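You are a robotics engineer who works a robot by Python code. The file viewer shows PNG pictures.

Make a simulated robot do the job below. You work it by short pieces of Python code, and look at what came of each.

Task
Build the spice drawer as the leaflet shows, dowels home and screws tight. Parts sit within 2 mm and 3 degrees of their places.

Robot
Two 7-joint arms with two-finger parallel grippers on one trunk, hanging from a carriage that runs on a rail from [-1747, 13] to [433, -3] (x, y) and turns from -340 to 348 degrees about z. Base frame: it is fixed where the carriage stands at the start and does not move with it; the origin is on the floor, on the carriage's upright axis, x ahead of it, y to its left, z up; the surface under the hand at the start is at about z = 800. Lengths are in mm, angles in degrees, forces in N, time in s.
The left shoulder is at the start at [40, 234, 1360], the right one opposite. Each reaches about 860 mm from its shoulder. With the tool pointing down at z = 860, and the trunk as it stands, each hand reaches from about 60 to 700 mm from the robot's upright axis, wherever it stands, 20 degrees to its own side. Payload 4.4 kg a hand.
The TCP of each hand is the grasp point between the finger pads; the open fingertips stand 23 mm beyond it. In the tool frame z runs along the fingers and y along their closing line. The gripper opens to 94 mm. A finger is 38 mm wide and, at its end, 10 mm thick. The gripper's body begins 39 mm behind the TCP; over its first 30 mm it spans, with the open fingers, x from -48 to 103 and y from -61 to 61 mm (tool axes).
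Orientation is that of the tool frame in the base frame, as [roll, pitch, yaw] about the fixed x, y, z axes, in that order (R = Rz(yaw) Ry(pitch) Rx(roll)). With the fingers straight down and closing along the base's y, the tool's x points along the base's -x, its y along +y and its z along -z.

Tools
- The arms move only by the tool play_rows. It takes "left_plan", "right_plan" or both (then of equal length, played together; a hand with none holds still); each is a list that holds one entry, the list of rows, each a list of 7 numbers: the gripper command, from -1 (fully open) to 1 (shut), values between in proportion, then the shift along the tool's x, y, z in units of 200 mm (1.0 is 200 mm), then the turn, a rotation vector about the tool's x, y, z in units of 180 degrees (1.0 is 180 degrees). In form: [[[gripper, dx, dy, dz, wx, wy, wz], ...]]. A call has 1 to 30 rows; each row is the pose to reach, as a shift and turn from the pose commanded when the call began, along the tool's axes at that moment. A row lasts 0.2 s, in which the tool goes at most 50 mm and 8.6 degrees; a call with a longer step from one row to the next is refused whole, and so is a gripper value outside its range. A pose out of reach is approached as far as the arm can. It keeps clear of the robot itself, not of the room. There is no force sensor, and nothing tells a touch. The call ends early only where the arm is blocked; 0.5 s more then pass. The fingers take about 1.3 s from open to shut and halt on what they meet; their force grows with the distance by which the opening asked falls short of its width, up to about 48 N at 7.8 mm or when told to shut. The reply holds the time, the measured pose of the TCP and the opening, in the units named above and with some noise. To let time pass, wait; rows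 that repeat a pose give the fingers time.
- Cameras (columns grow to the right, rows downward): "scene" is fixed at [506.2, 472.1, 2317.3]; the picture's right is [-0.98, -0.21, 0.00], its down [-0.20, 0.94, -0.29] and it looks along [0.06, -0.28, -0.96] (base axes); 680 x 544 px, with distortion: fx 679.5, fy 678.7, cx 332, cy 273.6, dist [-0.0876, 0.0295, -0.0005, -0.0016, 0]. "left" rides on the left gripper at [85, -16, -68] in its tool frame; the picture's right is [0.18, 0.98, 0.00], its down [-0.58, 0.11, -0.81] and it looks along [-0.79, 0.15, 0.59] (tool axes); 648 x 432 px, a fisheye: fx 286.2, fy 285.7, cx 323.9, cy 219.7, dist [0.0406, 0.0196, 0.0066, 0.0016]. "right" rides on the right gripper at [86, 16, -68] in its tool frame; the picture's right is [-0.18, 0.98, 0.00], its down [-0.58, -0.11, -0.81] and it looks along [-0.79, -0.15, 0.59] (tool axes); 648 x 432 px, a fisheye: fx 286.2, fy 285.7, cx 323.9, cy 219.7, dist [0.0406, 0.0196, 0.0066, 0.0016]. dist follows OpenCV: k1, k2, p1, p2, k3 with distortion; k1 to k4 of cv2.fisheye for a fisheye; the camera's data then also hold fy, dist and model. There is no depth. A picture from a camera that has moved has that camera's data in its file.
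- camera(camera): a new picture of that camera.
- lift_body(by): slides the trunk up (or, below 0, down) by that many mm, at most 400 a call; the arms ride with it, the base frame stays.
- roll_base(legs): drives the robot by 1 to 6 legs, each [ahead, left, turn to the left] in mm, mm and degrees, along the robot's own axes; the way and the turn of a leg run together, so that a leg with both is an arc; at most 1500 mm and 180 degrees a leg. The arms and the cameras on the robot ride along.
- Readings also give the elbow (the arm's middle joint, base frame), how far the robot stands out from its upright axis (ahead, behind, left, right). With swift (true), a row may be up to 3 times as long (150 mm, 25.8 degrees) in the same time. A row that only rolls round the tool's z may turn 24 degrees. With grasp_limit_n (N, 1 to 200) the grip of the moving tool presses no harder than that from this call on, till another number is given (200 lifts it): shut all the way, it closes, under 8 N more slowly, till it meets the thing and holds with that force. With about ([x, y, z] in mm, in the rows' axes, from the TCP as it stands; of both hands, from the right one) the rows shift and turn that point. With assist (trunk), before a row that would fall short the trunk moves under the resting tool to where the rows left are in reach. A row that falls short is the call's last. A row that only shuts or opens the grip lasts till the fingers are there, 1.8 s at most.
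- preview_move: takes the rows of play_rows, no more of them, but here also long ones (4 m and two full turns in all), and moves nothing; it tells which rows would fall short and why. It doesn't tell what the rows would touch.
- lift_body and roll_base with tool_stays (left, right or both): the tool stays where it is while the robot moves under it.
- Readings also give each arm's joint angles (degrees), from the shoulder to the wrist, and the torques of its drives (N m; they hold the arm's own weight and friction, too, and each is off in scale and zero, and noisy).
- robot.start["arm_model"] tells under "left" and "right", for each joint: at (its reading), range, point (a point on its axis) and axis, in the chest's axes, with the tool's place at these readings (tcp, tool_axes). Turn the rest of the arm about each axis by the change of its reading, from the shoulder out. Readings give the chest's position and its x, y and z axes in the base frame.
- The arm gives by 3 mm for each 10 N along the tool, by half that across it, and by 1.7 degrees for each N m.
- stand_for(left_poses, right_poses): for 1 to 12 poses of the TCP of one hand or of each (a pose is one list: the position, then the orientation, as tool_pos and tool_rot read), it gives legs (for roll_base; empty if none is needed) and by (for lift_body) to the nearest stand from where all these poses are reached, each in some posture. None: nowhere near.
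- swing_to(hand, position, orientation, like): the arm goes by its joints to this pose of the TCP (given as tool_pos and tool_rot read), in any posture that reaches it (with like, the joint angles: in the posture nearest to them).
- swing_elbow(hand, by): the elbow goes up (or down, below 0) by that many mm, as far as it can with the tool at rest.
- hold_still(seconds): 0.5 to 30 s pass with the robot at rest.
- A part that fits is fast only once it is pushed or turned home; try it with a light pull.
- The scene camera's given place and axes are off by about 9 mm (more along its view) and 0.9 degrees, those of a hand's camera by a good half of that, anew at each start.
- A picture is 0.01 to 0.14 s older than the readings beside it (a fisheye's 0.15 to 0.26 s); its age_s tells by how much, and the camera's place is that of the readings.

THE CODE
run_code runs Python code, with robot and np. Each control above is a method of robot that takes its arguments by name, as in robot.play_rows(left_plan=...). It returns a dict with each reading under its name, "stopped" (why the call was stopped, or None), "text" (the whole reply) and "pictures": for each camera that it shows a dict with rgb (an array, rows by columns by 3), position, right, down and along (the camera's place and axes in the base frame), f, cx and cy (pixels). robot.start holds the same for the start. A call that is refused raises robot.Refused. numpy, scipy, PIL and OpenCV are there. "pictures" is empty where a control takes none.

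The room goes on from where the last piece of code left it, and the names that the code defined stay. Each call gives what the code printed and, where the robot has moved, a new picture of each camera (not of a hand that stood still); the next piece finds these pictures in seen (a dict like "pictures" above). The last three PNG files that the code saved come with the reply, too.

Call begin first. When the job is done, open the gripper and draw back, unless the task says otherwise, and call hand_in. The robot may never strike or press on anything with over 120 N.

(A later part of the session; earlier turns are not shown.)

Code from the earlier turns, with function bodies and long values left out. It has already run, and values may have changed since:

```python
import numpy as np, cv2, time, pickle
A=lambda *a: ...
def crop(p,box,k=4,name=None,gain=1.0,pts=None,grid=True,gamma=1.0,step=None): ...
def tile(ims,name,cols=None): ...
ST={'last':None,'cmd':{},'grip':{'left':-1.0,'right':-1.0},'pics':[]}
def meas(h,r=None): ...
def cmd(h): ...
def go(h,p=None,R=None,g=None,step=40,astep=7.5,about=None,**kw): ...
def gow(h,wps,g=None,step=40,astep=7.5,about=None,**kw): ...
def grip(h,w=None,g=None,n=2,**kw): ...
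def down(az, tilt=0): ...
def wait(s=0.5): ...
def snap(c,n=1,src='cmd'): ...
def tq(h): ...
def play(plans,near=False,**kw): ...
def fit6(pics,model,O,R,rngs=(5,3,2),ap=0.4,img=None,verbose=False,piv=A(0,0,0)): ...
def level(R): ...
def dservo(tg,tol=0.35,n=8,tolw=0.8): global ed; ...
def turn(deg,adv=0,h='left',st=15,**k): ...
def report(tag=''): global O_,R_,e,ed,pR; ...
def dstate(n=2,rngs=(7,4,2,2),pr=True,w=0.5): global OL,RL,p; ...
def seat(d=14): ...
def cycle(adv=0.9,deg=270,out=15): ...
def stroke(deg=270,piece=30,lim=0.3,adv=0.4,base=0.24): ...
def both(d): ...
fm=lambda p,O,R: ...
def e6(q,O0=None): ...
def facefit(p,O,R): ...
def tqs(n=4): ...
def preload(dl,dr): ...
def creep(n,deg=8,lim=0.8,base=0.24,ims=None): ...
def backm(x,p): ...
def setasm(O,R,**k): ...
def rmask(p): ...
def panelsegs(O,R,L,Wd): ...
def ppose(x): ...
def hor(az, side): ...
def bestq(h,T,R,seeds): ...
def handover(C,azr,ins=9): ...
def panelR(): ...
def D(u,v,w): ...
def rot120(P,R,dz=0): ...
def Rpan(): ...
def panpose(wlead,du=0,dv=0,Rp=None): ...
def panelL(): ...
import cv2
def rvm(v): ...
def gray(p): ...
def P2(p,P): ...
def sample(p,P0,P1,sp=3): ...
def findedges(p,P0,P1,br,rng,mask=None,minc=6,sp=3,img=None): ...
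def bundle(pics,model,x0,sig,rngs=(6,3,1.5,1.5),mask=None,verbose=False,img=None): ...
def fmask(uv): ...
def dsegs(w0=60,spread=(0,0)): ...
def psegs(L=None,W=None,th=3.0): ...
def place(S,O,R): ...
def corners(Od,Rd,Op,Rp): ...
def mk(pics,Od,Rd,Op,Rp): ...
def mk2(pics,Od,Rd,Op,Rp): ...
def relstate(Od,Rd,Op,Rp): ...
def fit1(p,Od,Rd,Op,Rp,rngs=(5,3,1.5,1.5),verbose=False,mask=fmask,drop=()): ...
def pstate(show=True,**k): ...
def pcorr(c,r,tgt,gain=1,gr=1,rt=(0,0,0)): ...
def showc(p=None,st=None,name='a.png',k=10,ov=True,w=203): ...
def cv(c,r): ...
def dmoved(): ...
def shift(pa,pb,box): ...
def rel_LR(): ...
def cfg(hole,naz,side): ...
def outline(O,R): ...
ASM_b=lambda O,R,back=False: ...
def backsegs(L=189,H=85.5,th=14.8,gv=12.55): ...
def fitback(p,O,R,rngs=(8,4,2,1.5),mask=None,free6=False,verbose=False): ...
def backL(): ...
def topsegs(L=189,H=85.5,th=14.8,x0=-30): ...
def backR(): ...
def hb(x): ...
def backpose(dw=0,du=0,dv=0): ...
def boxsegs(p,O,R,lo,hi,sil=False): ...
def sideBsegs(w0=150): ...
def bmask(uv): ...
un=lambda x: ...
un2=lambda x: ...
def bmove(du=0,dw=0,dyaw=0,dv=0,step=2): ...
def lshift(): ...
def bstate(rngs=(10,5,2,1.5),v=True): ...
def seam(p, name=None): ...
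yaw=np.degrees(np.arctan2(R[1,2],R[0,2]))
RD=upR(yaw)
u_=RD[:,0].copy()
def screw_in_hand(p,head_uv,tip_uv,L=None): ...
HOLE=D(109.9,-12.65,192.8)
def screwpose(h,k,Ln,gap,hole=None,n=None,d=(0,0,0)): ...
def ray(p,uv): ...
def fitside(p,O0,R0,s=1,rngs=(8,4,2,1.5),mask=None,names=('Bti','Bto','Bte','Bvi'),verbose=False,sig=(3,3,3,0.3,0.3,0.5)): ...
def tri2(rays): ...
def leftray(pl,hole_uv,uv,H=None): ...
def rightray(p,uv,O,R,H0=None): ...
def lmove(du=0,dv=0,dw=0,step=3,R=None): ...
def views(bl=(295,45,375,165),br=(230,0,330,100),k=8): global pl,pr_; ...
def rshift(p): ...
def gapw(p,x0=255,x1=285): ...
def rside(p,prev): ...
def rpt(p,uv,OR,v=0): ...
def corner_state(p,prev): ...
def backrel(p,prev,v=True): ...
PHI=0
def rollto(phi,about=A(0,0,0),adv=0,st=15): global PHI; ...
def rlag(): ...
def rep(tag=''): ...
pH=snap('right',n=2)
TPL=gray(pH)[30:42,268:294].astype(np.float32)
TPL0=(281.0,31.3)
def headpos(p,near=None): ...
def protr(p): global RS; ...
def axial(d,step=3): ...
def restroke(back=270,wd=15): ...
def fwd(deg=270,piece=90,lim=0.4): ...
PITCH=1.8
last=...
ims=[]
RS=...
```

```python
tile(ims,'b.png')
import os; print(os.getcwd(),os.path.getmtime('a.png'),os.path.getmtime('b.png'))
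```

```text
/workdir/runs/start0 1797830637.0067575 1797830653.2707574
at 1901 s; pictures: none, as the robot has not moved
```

View /workdir/runs/start0/b.png

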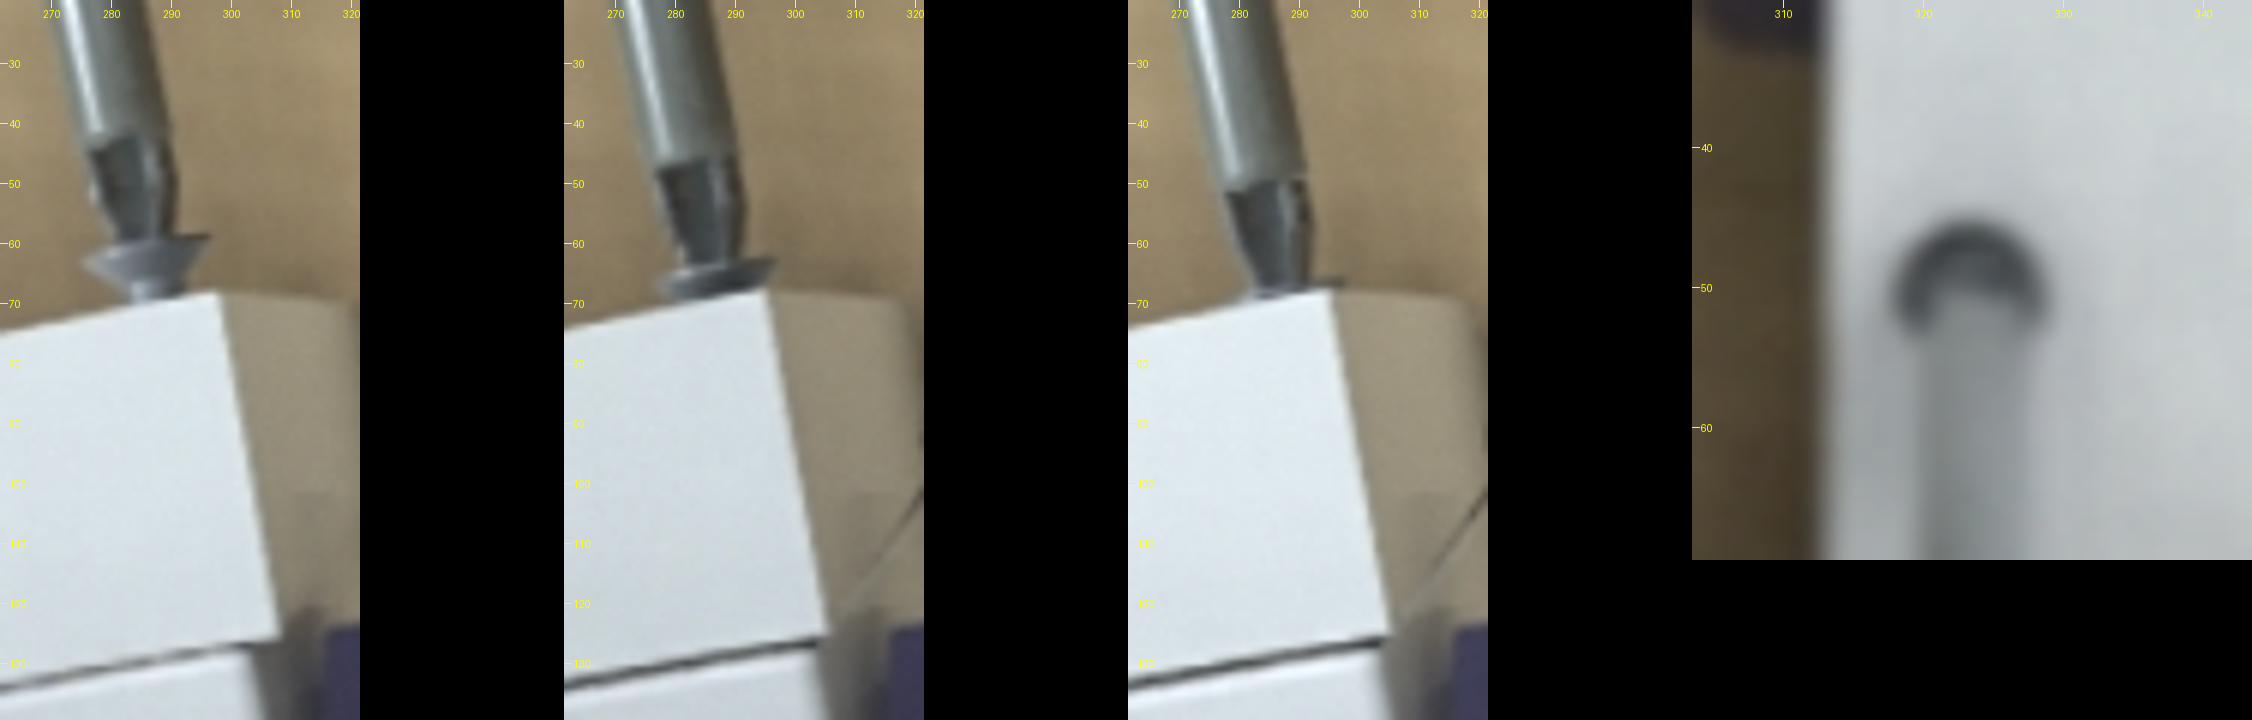

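```python
restroke(wd=18)
axial(3,step=1.5)
TOT=0
def creep2(n,deg=15,lim=0.75,every=4):
    global TOT
    ims=[]
    for i in range(n):
        if PHI+deg>262: print('end of stroke'); break
        rollto(PHI+deg,adv=deg/360*PITCH,st=7.5); TOT+=deg
        t=0.24-np.mean([tq('left')[6]]+[(wait(0.5),tq('left')[6])[1] for _ in range(1)])
        print('%d: tq %.2f lag %.2f Lerr %.1f open %.1f'%(TOT,t,rlag(),u_@(meas('left')[0]-cmd('left')[0]),ST['last']['left_opening']))
        if i%every==every-1 or t>lim: ims.append(crop(snap('right',n=2),(268,35,318,140),k=6,gain=1.5))
        if t>lim: break
    if ims: tile(ims[-5:],'a.png')
creep2(18)
```

```text
15: tq 0.38 lag -1.06 Lerr 9.1 open 27.1
30: tq 0.39 lag -1.06 Lerr 9.7 open 27.1
45: tq 0.41 lag -0.86 Lerr 9.7 open 27.1
60: tq 0.44 lag -1.06 Lerr 9.6 open 27.1
75: tq 0.46 lag -0.95 Lerr 9.6 open 27.1
90: tq 0.39 lag -1.06 Lerr 8.6 open 27.1
105: tq 0.43 lag -0.86 Lerr 9.2 open 27.1
120: tq 0.40 lag -1.16 Lerr 9.2 open 27.1
135: tq 0.41 lag -0.96 Lerr 9.2 open 27.1
150: tq 0.47 lag -1.06 Lerr 8.2 open 27.1
165: tq 0.41 lag -0.86 Lerr 7.9 open 27.1
180: tq 0.47 lag -1.26 Lerr 9.4 open 27.1
195: tq 0.43 lag -0.86 Lerr 9.4 open 27.1
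210: tq 0.52 lag -1.16 Lerr 9.4 open 27.1
225: tq 0.43 lag -0.96 Lerr 9.3 open 27.1
240: tq 0.42 lag -0.96 Lerr 8.7 open 27.1
255: tq 0.44 lag -1.26 Lerr 8.7 open 27.1
270: tq 0.47 lag -0.87 Lerr 8.7 open 27.1
at 1931 s; pictures: scene, a.png
```

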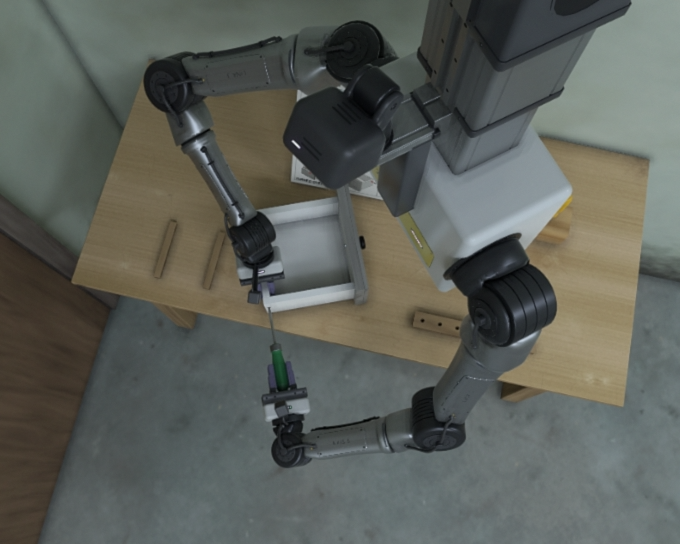

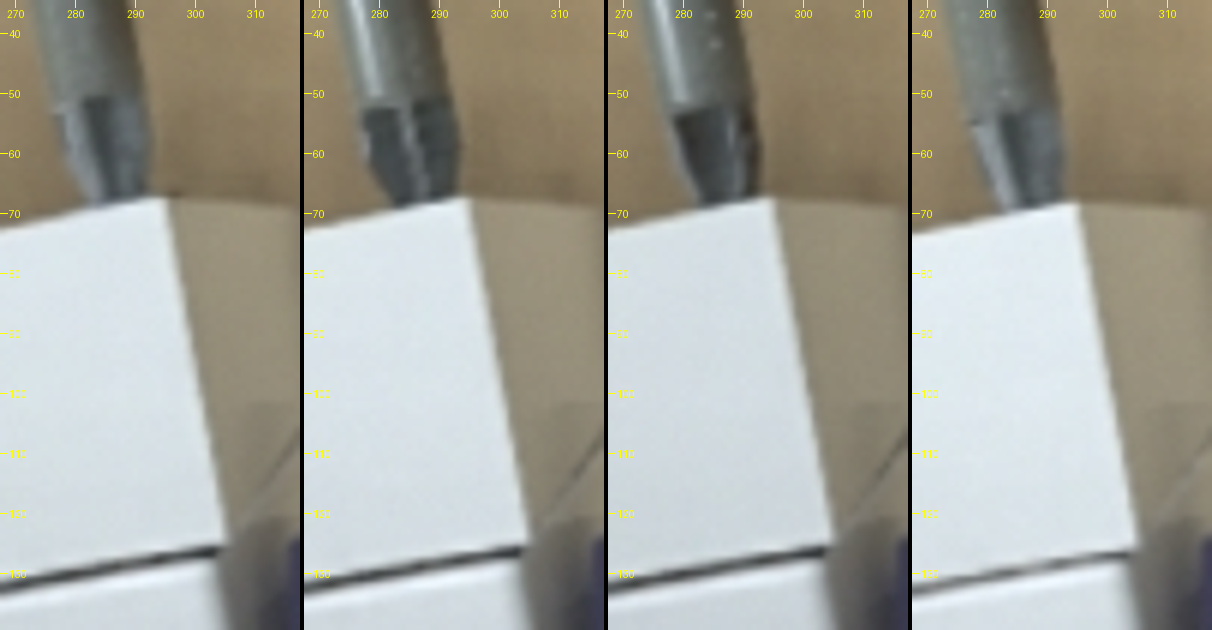

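```python
restroke(wd=21)
creep2(18,deg=10,lim=0.68,every=4)
```

```text
280: tq 0.31 lag -1.06 Lerr 10.1 open 27.1
290: tq 0.37 lag -0.96 Lerr 8.7 open 27.1
300: tq 0.35 lag -1.06 Lerr 8.7 open 27.1
310: tq 0.37 lag -0.86 Lerr 8.7 open 27.1
320: tq 0.36 lag -1.16 Lerr 8.7 open 27.1
330: tq 0.40 lag -1.16 Lerr 8.7 open 27.1
340: tq 0.42 lag -1.06 Lerr 8.7 open 27.1
350: tq 0.34 lag -0.85 Lerr 8.6 open 27.1
360: tq 0.34 lag -1.07 Lerr 8.7 open 27.1
370: tq 0.32 lag -0.97 Lerr 8.7 open 27.1
380: tq 0.38 lag -1.06 Lerr 9.6 open 27.1
390: tq 0.39 lag -0.86 Lerr 9.7 open 27.1
400: tq 0.39 lag -0.86 Lerr 9.6 open 27.1
410: tq 0.45 lag -1.36 Lerr 9.6 open 27.1
420: tq 0.42 lag -1.06 Lerr 8.9 open 27.1
430: tq 0.43 lag -1.06 Lerr 8.9 open 27.1
440: tq 0.47 lag -0.96 Lerr 8.0 open 27.1
450: tq 0.41 lag -1.06 Lerr 8.0 open 27.1
at 1961 s; pictures: scene, left, a.png
```

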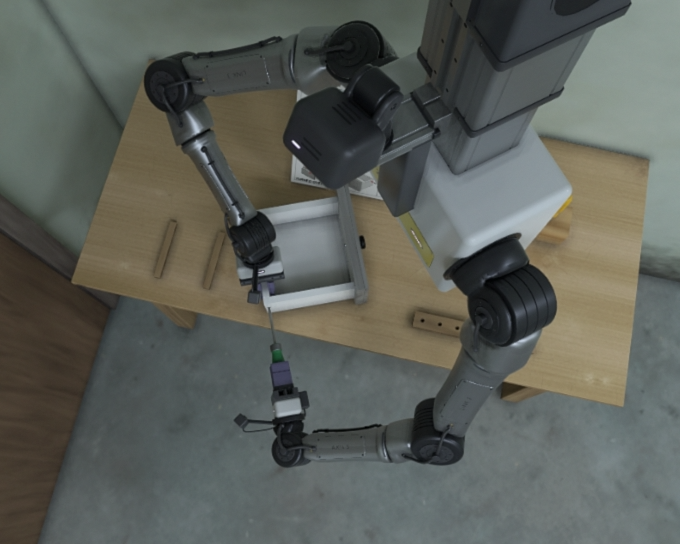

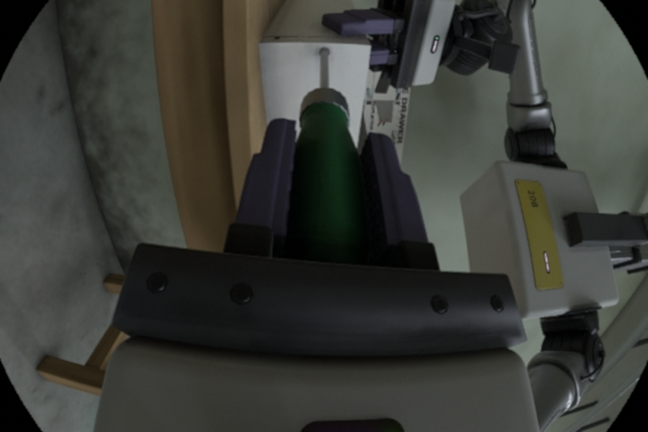

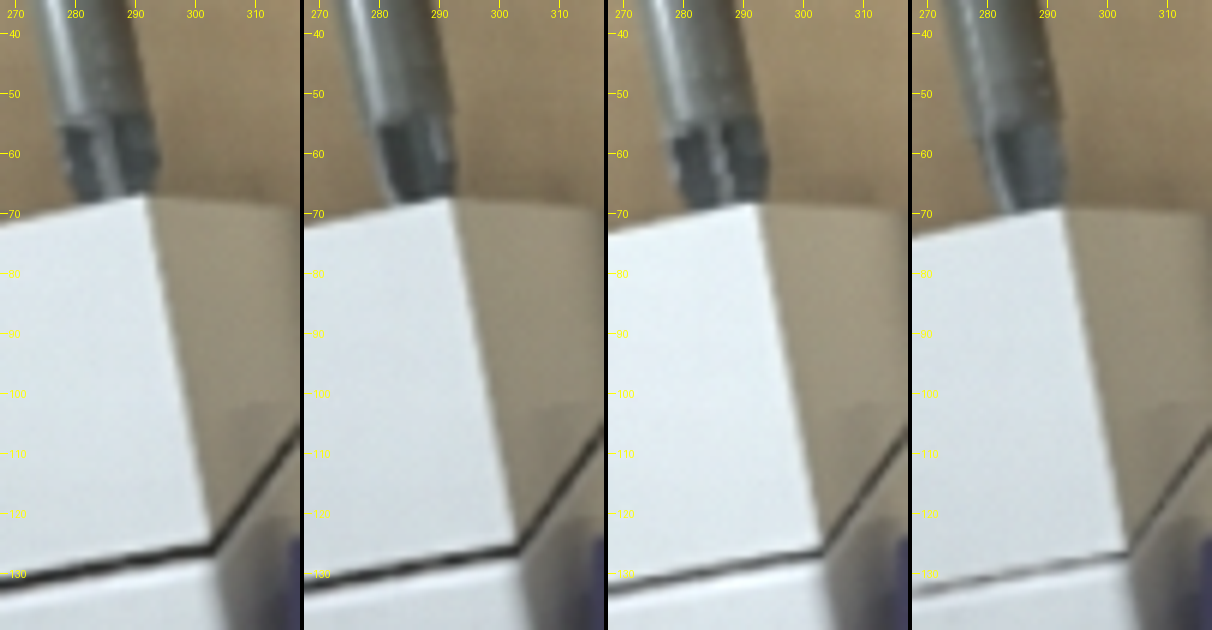

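```python
creep2(11,deg=10,lim=0.68,every=3)
```

```text
460: tq 0.37 lag -0.96 Lerr 8.0 open 27.1
470: tq 0.49 lag -1.06 Lerr 9.2 open 27.1
480: tq 0.53 lag -1.06 Lerr 9.3 open 27.1
490: tq 0.39 lag -0.86 Lerr 9.2 open 27.1
500: tq 0.55 lag -1.26 Lerr 9.0 open 27.2
510: tq 0.33 lag -1.06 Lerr 7.7 open 27.1
520: tq -0.01 lag -0.66 Lerr 7.8 open 26.8
530: tq 0.02 lag -0.36 Lerr 8.5 open 26.8
540: tq 0.04 lag -0.26 Lerr 8.5 open 26.8
550: tq 0.00 lag -0.16 Lerr 8.5 open 26.8
560: tq 0.03 lag -0.06 Lerr 8.5 open 26.8
at 1976 s; pictures: scene, left, a.png
```

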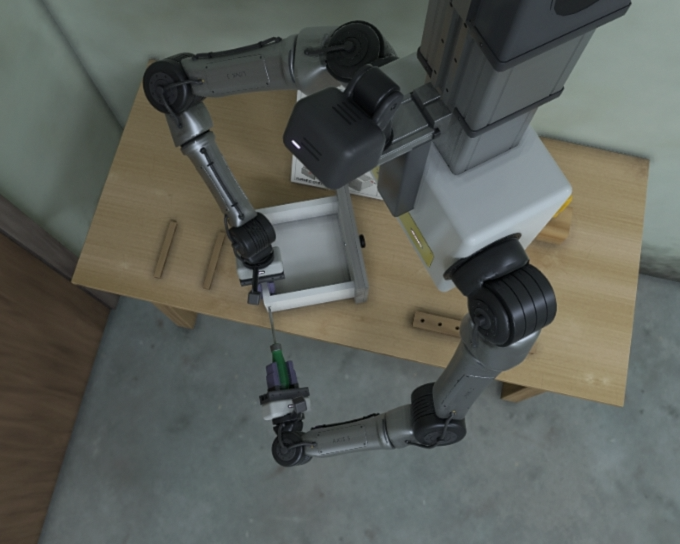

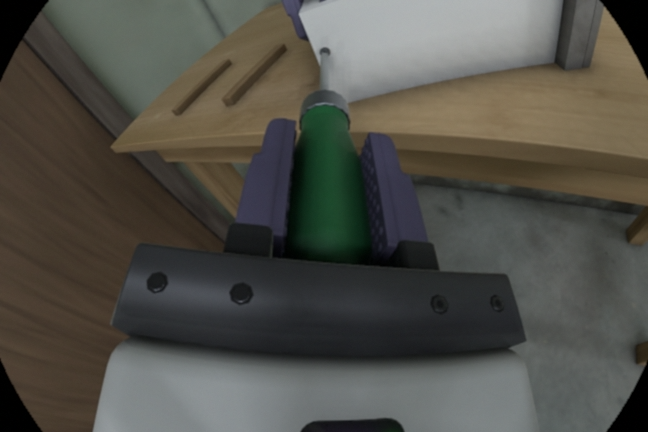

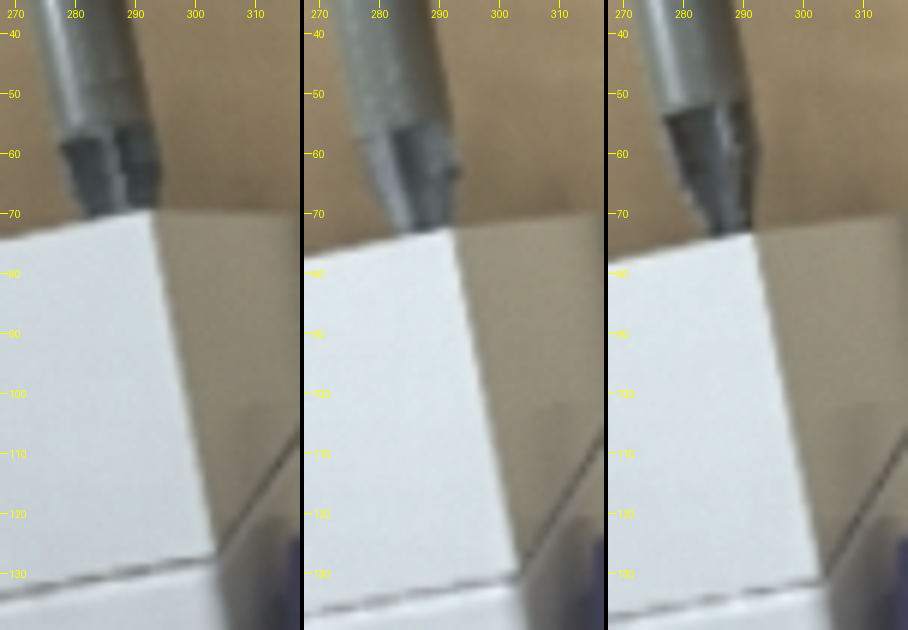

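```python
print(PHI)
axial(-22,step=3); rollto(225,st=15); wait(0.5)
pr_=snap('right',n=2); pl=snap('left',n=3)
RS,y,loc,yw=backrel(pr_,RS)
tile([crop(pl,(300,25,350,75),k=12,gain=1.3),crop(pr_,(240,20,340,150),k=5,gain=1.4)],'a.png'); rep()
pL,RL_=cmd('left'); print(RD.T@(pL-HOLE))
```

```text
255
back du,dw,yaw [ 0.21  0.37 -0.2 ] | tcp uvw [ 65.5  11.2 193.2] tool yaw 0.11 | side moved [-1.2  0.7 -0.9] 0.07 0.14
 phi 225 q7 -113 tq7 0.17 lag -0.16 Lerr [ 0.6 -1.9 -1.9] Rerr [-1.3 -3.1 -0.8]
[158.33   1.8    2.1 ]
at 1979 s; pictures: scene, left, a.png
```

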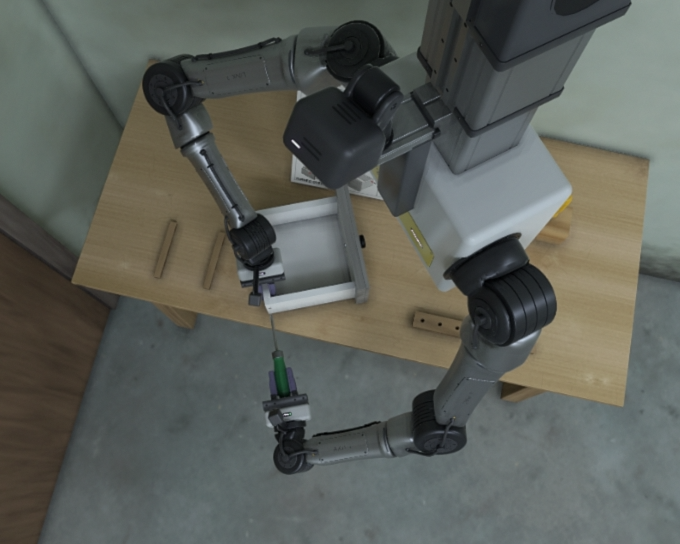

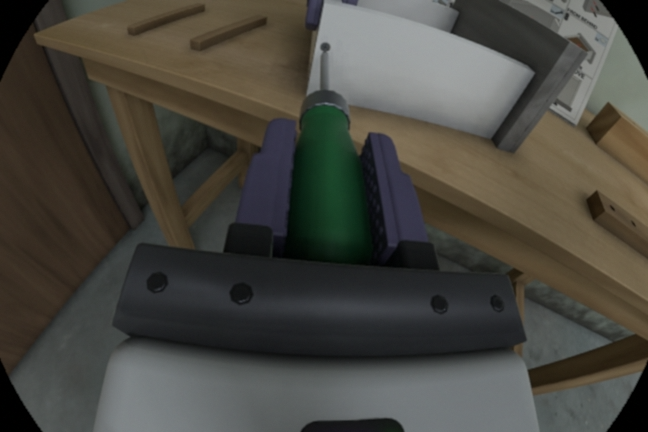

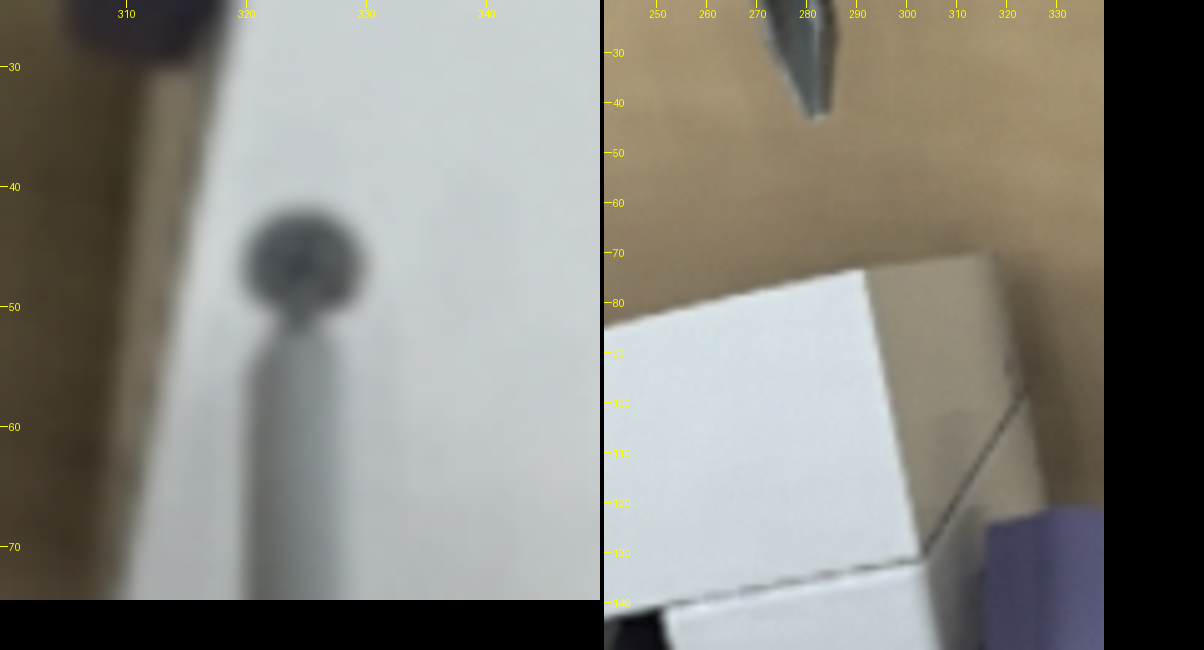

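```python
tp=rpt(pr_,(282.3,43),RS); print(tp)
lmove(0,0,-tp[2]*0.7,step=2)
rollto(102,st=15)
axial(tp[0]-4,step=3); axial(9,step=1.5); wait(0.5); rep()
ims=[crop(snap('right',n=2),(268,35,318,140),k=6,gain=1.5)]
def squeeze(dl,dr,n=6):
    pL,RL_=cmd('left'); pR,RR=cmd('right'); ax=RL_[:,2]
    play({'left':([(pL+ax*dl*i/n,RL_) for i in range(1,n+1)],ST['grip']['left']),'right':([(pR-ax*dr*i/n,RR) for i in range(1,n+1)],ST['grip']['right'])},near=True,contact=True,quiet=True)
squeeze(5,2); wait(0.5); rep()
ims.append(crop(snap('right',n=2),(268,35,318,140),k=6,gain=1.5))
tile(ims,'a.png')
```

```text
[12.1   0.    0.88]
 phi 102 q7 6 tq7 0.22 lag -0.26 Lerr [ 2.8 -2.6 -1.4] Rerr [-2.  -2.7  0.3]
 phi 102 q7 7 tq7 0.20 lag -0.07 Lerr [ 7.4 -2.2 -1. ] Rerr [-4.5 -2.7  0.6]
at 1988 s; pictures: scene, left, a.png
```

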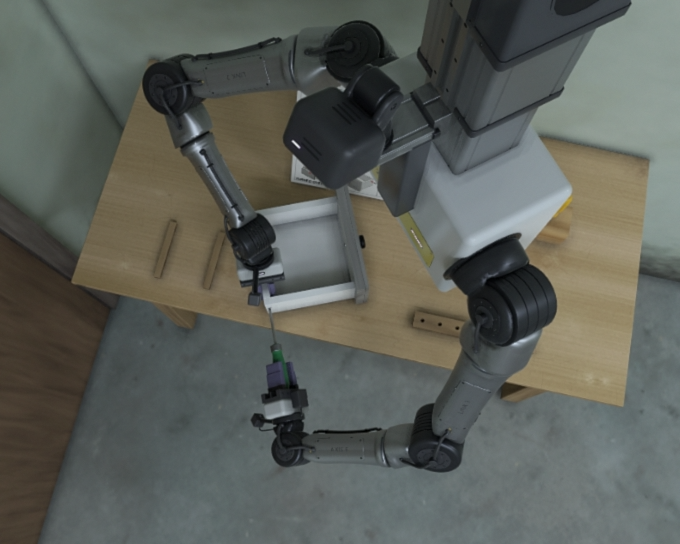

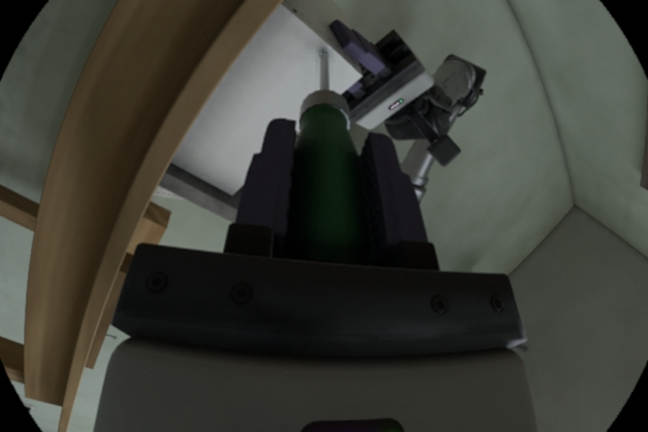

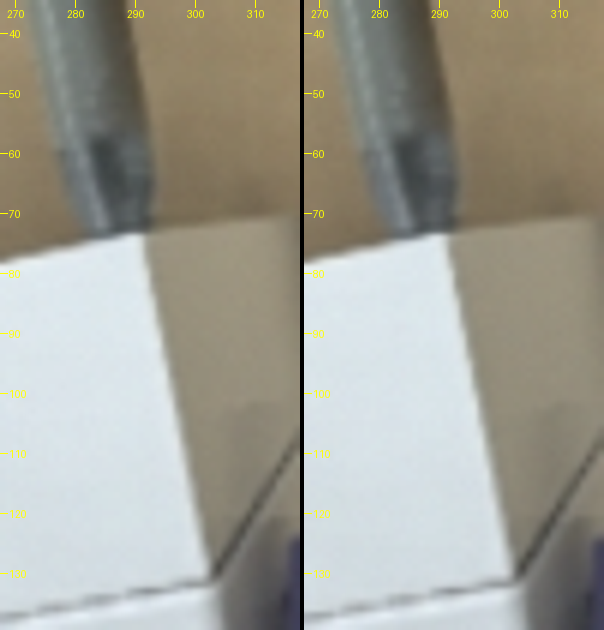

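```python
def fine(n,deg=2,lim=0.8,drop=True):
    ims=[]; mx=0
    for i in range(n):
        rollto(PHI+deg,st=2); ts=[tq('left')[6]]; wait(0.5); ts.append(tq('left')[6])
        t=0.22-np.mean(ts); mx=max(mx,t)
        print('phi %.1f: tq %.2f lag %.2f Lerr %.1f open %.1f'%(PHI,t,rlag(),u_@(meas('left')[0]-cmd('left')[0]),ST['last']['left_opening']))
        ims.append(crop(snap('right',n=1),(270,45,300,85),k=6,gain=1.5))
        if t>lim or (drop and mx>0.35 and t<mx-0.2): break
    tile(ims,'a.png',cols=8)
fine(8,lim=0.45)
```

```text
phi 104.0: tq 0.02 lag -0.27 Lerr 8.3 open 26.8
phi 106.0: tq 0.01 lag -0.16 Lerr 8.2 open 26.8
phi 108.0: tq -0.01 lag -0.27 Lerr 8.1 open 26.8
phi 110.0: tq 0.05 lag -0.36 Lerr 8.2 open 26.8
phi 112.0: tq -0.02 lag -0.06 Lerr 7.7 open 26.8
phi 114.0: tq 0.10 lag -0.36 Lerr 7.6 open 26.8
phi 116.0: tq 0.50 lag -1.16 Lerr 7.6 open 26.8
at 1995 s; pictures: scene, left, a.png
```

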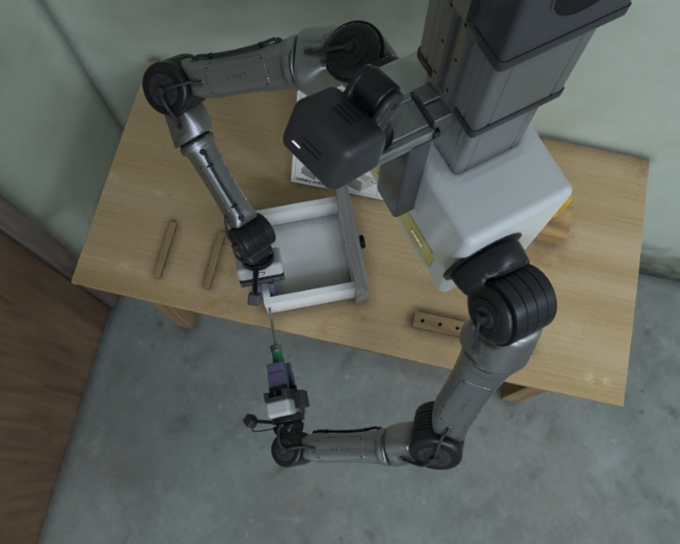

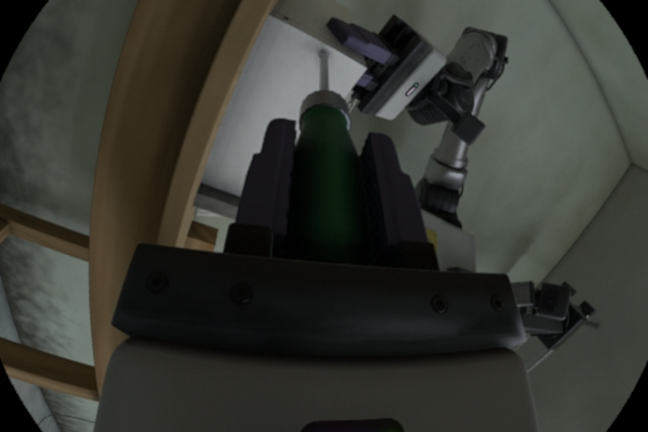

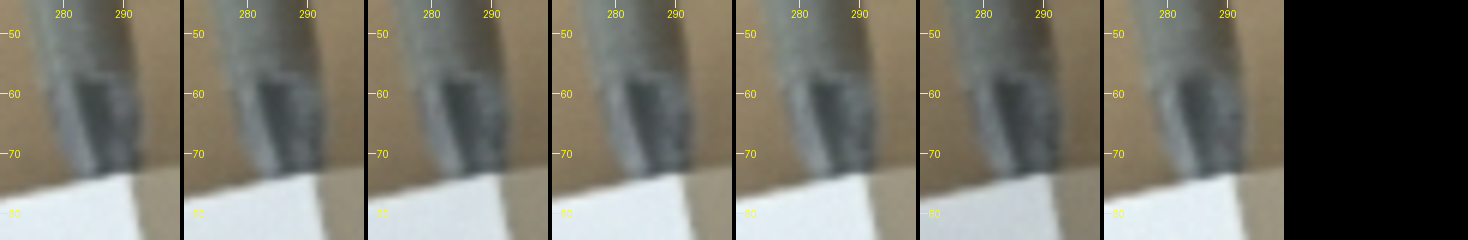

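```python
squeeze(6,2.5); wait(0.5); rep()
fine(8,deg=1,lim=0.85)
```

```text
phi 116 q7 -6 tq7 -0.25 lag -1.16 Lerr [13.2 -0.1  0.3] Rerr [-6.4 -2.3 -1.8]
phi 117.0: tq 0.67 lag -1.86 Lerr 14.7 open 26.8
phi 118.0: tq 0.77 lag -1.66 Lerr 13.0 open 27.0
phi 119.0: tq 0.47 lag -1.36 Lerr 13.0 open 27.0
at 2000 s; pictures: scene, a.png
```

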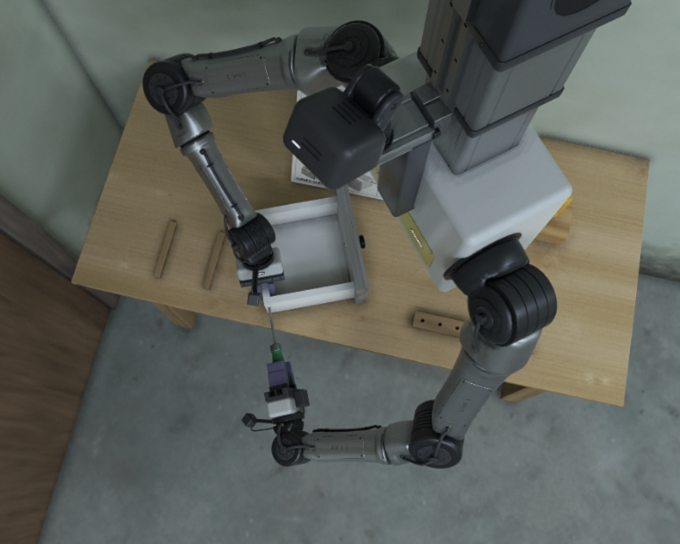

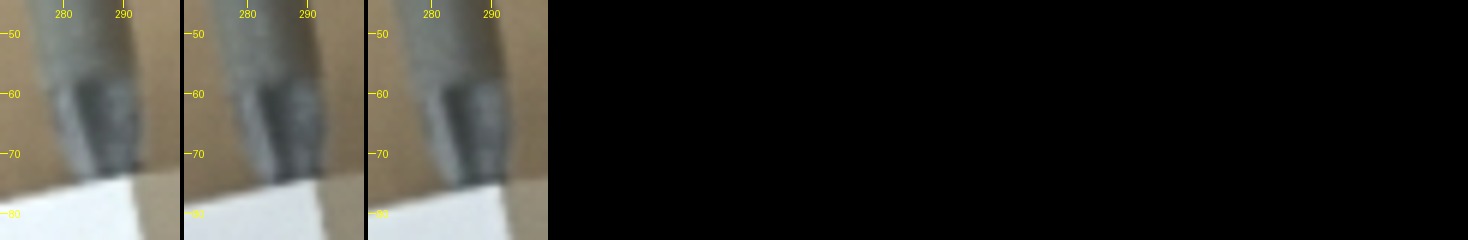

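```python
def fine2(n,deg=1.5,lim=0.95):
    ims=[]; low=0
    for i in range(n):
        rollto(PHI+deg,st=2); ts=[tq('left')[6]]; wait(0.5); ts.append(tq('left')[6])
        t=0.22-np.mean(ts); op=ST['last']['left_opening']
        print('phi %.1f: tq %.2f lag %.2f Lerr %.1f Rerr %.1f open %.1f'%(PHI,t,rlag(),u_@(meas('left')[0]-cmd('left')[0]),u_@(meas('right')[0]-cmd('right')[0]),op))
        ims.append(crop(snap('right',n=1),(270,45,300,85),k=6,gain=1.5))
        low=low+1 if t<0.4 else 0
        if t>lim or op>28.3 or low>=1: break
    tile(ims,'a.png',cols=8)
fine2(8)
```

```text
phi 120.5: tq 0.78 lag -1.56 Lerr 13.1 Rerr -6.0 open 27.0
phi 122.0: tq 0.67 lag -1.66 Lerr 12.8 Rerr -5.9 open 27.0
phi 123.5: tq 0.83 lag -1.36 Lerr 12.9 Rerr -5.6 open 27.2
phi 125.0: tq 1.10 lag -1.26 Lerr 12.1 Rerr -6.1 open 27.3
at 2004 s; pictures: scene, left, a.png
```

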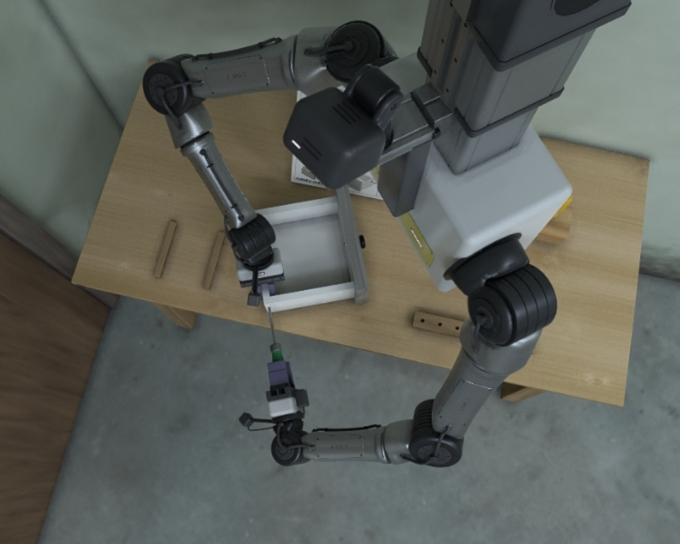

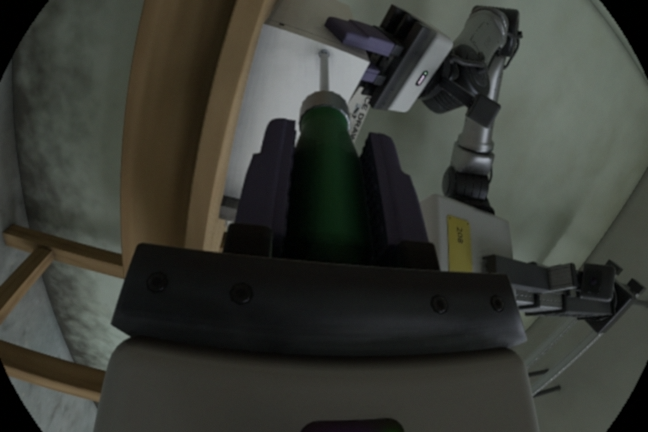

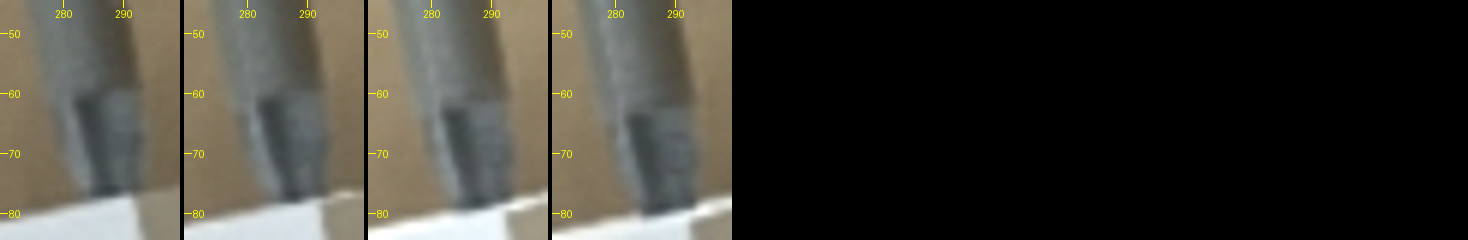

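```python
rollto(PHI-5,st=2.5); wait(0.5); rep()
squeeze(-11,-4.5); wait(0.5); rep()
axial(-14,step=3); axial(-25,step=8); wait(0.5)
pr_=snap('right',n=2); rollto(225); wait(0.5); pl=snap('left',n=3)
RS,y,loc,yw=backrel(pr_,(RS[0]-u_*2,RS[1]))
tile([crop(pl,(300,15,350,65),k=12,gain=1.3),crop(pr_,(230,40,340,170),k=5,gain=1.3)],'a.png'); rep()
```

```text
phi 120 q7 -11 tq7 0.19 lag -0.16 Lerr [11.8 -1.8 -0.3] Rerr [-5.9 -2.1  0.7]
 phi 120 q7 -10 tq7 0.19 lag -0.16 Lerr [ 1.3 -1.5 -0.4] Rerr [-1.1 -2.7 -0.3]
back du,dw,yaw [ 0.24  1.28 -0.16] | tcp uvw [ 67.    7.6 192.9] tool yaw 0.02 | side moved [0.5 3.5 0.4] 0.07 0.07
 phi 225 q7 -114 tq7 0.30 lag -0.45 Lerr [ 2.4 -1.4 -0.2] Rerr [-1.1 -2.7 -0.2]
at 2014 s; pictures: scene, left, a.png
```

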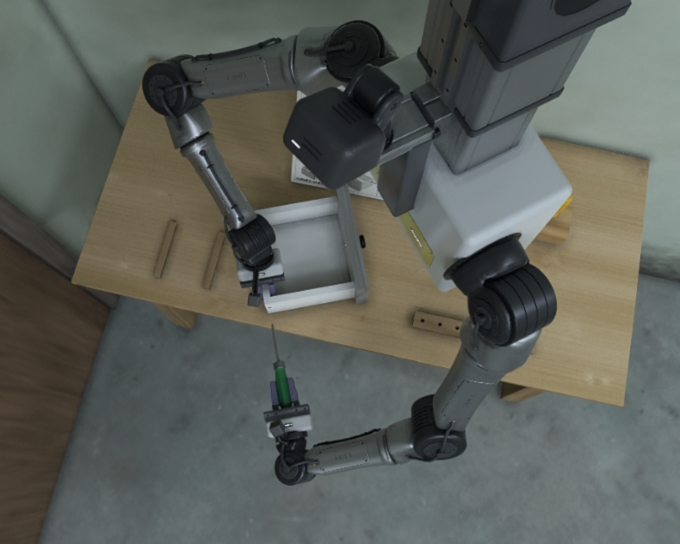

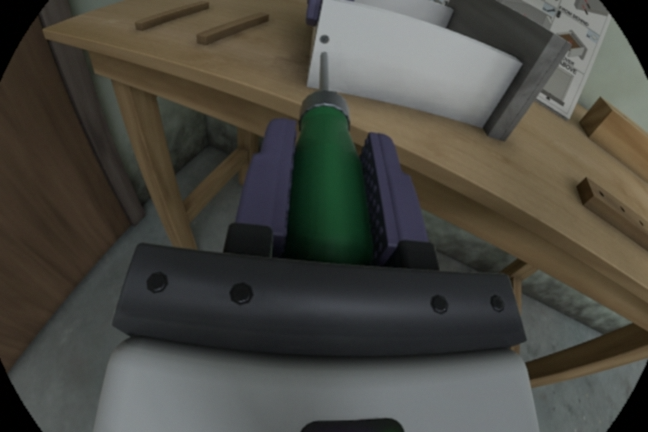

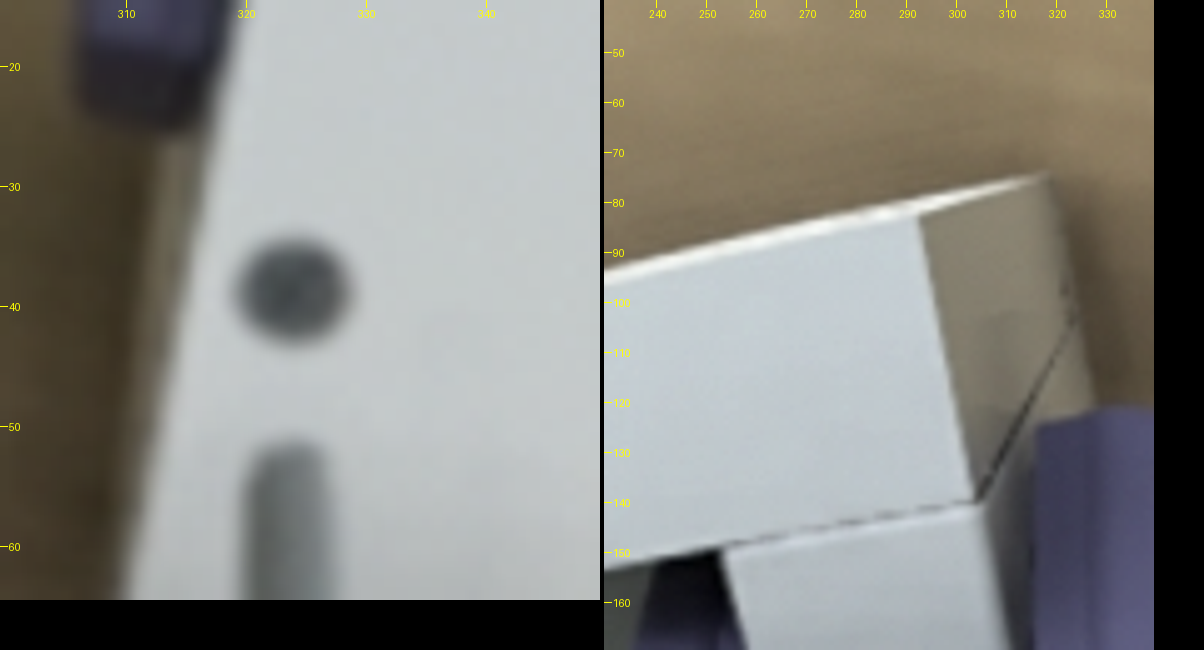

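```python
pR,RR=cmd('right')
go('right',pR+A(0,0,-1.5),RR,near=True,step=1,contact=True,quiet=True)
grip('right',g=1,n=4,near=True,contact=True,quiet=True,grasp_limit_n=4); wait(0.5)
grip('right',w=20,near=True,contact=True,quiet=True); wait(0.5)
grip('right',w=36,near=True,contact=True,grasp_limit_n=200,quiet=True); wait(0.5)
pr_=snap('right',n=2); pl2=snap('left',n=2); print(shift(pl,pl2,(316,30,332,46)))
RS,y,loc,yw=backrel(pr_,(RS[0]-A(0,0,1),RS[1]))
pR,RR=cmd('right')
go('right',pR-u_*3+A(0,0,10),RR,near=True,step=4,contact=True,quiet=True)
go('right',pR-u_*6+A(0,0,55),RR,near=True,step=12,contact=True,quiet=True)
Rv=down(yaw+90)
gow('right',[(D(-40,68,187),Rv),(D(-132,62,187),Rv)],near=True,step=25,quiet=True); wait(0.5)
pa=snap('right',n=2); c=P2(pa,D(-97,22,200))[0]
tile([crop(pr_,(230,40,340,170),k=6,gain=1.3),crop(pa,(int(c[0])-70,0,int(c[0])+30,100),k=8,gain=1.4)],'a.png')
```

```text
(np.float64(0.19), np.float64(0.09), 1.0)
back du,dw,yaw [0.24 0.61 0.69] | tcp uvw [ 67.4  10.1 193.3] tool yaw -0.00 | side moved [-0.4 -3.  -0.4] 0.08 0.22
at 2024 s; pictures: scene, right, a.png
```

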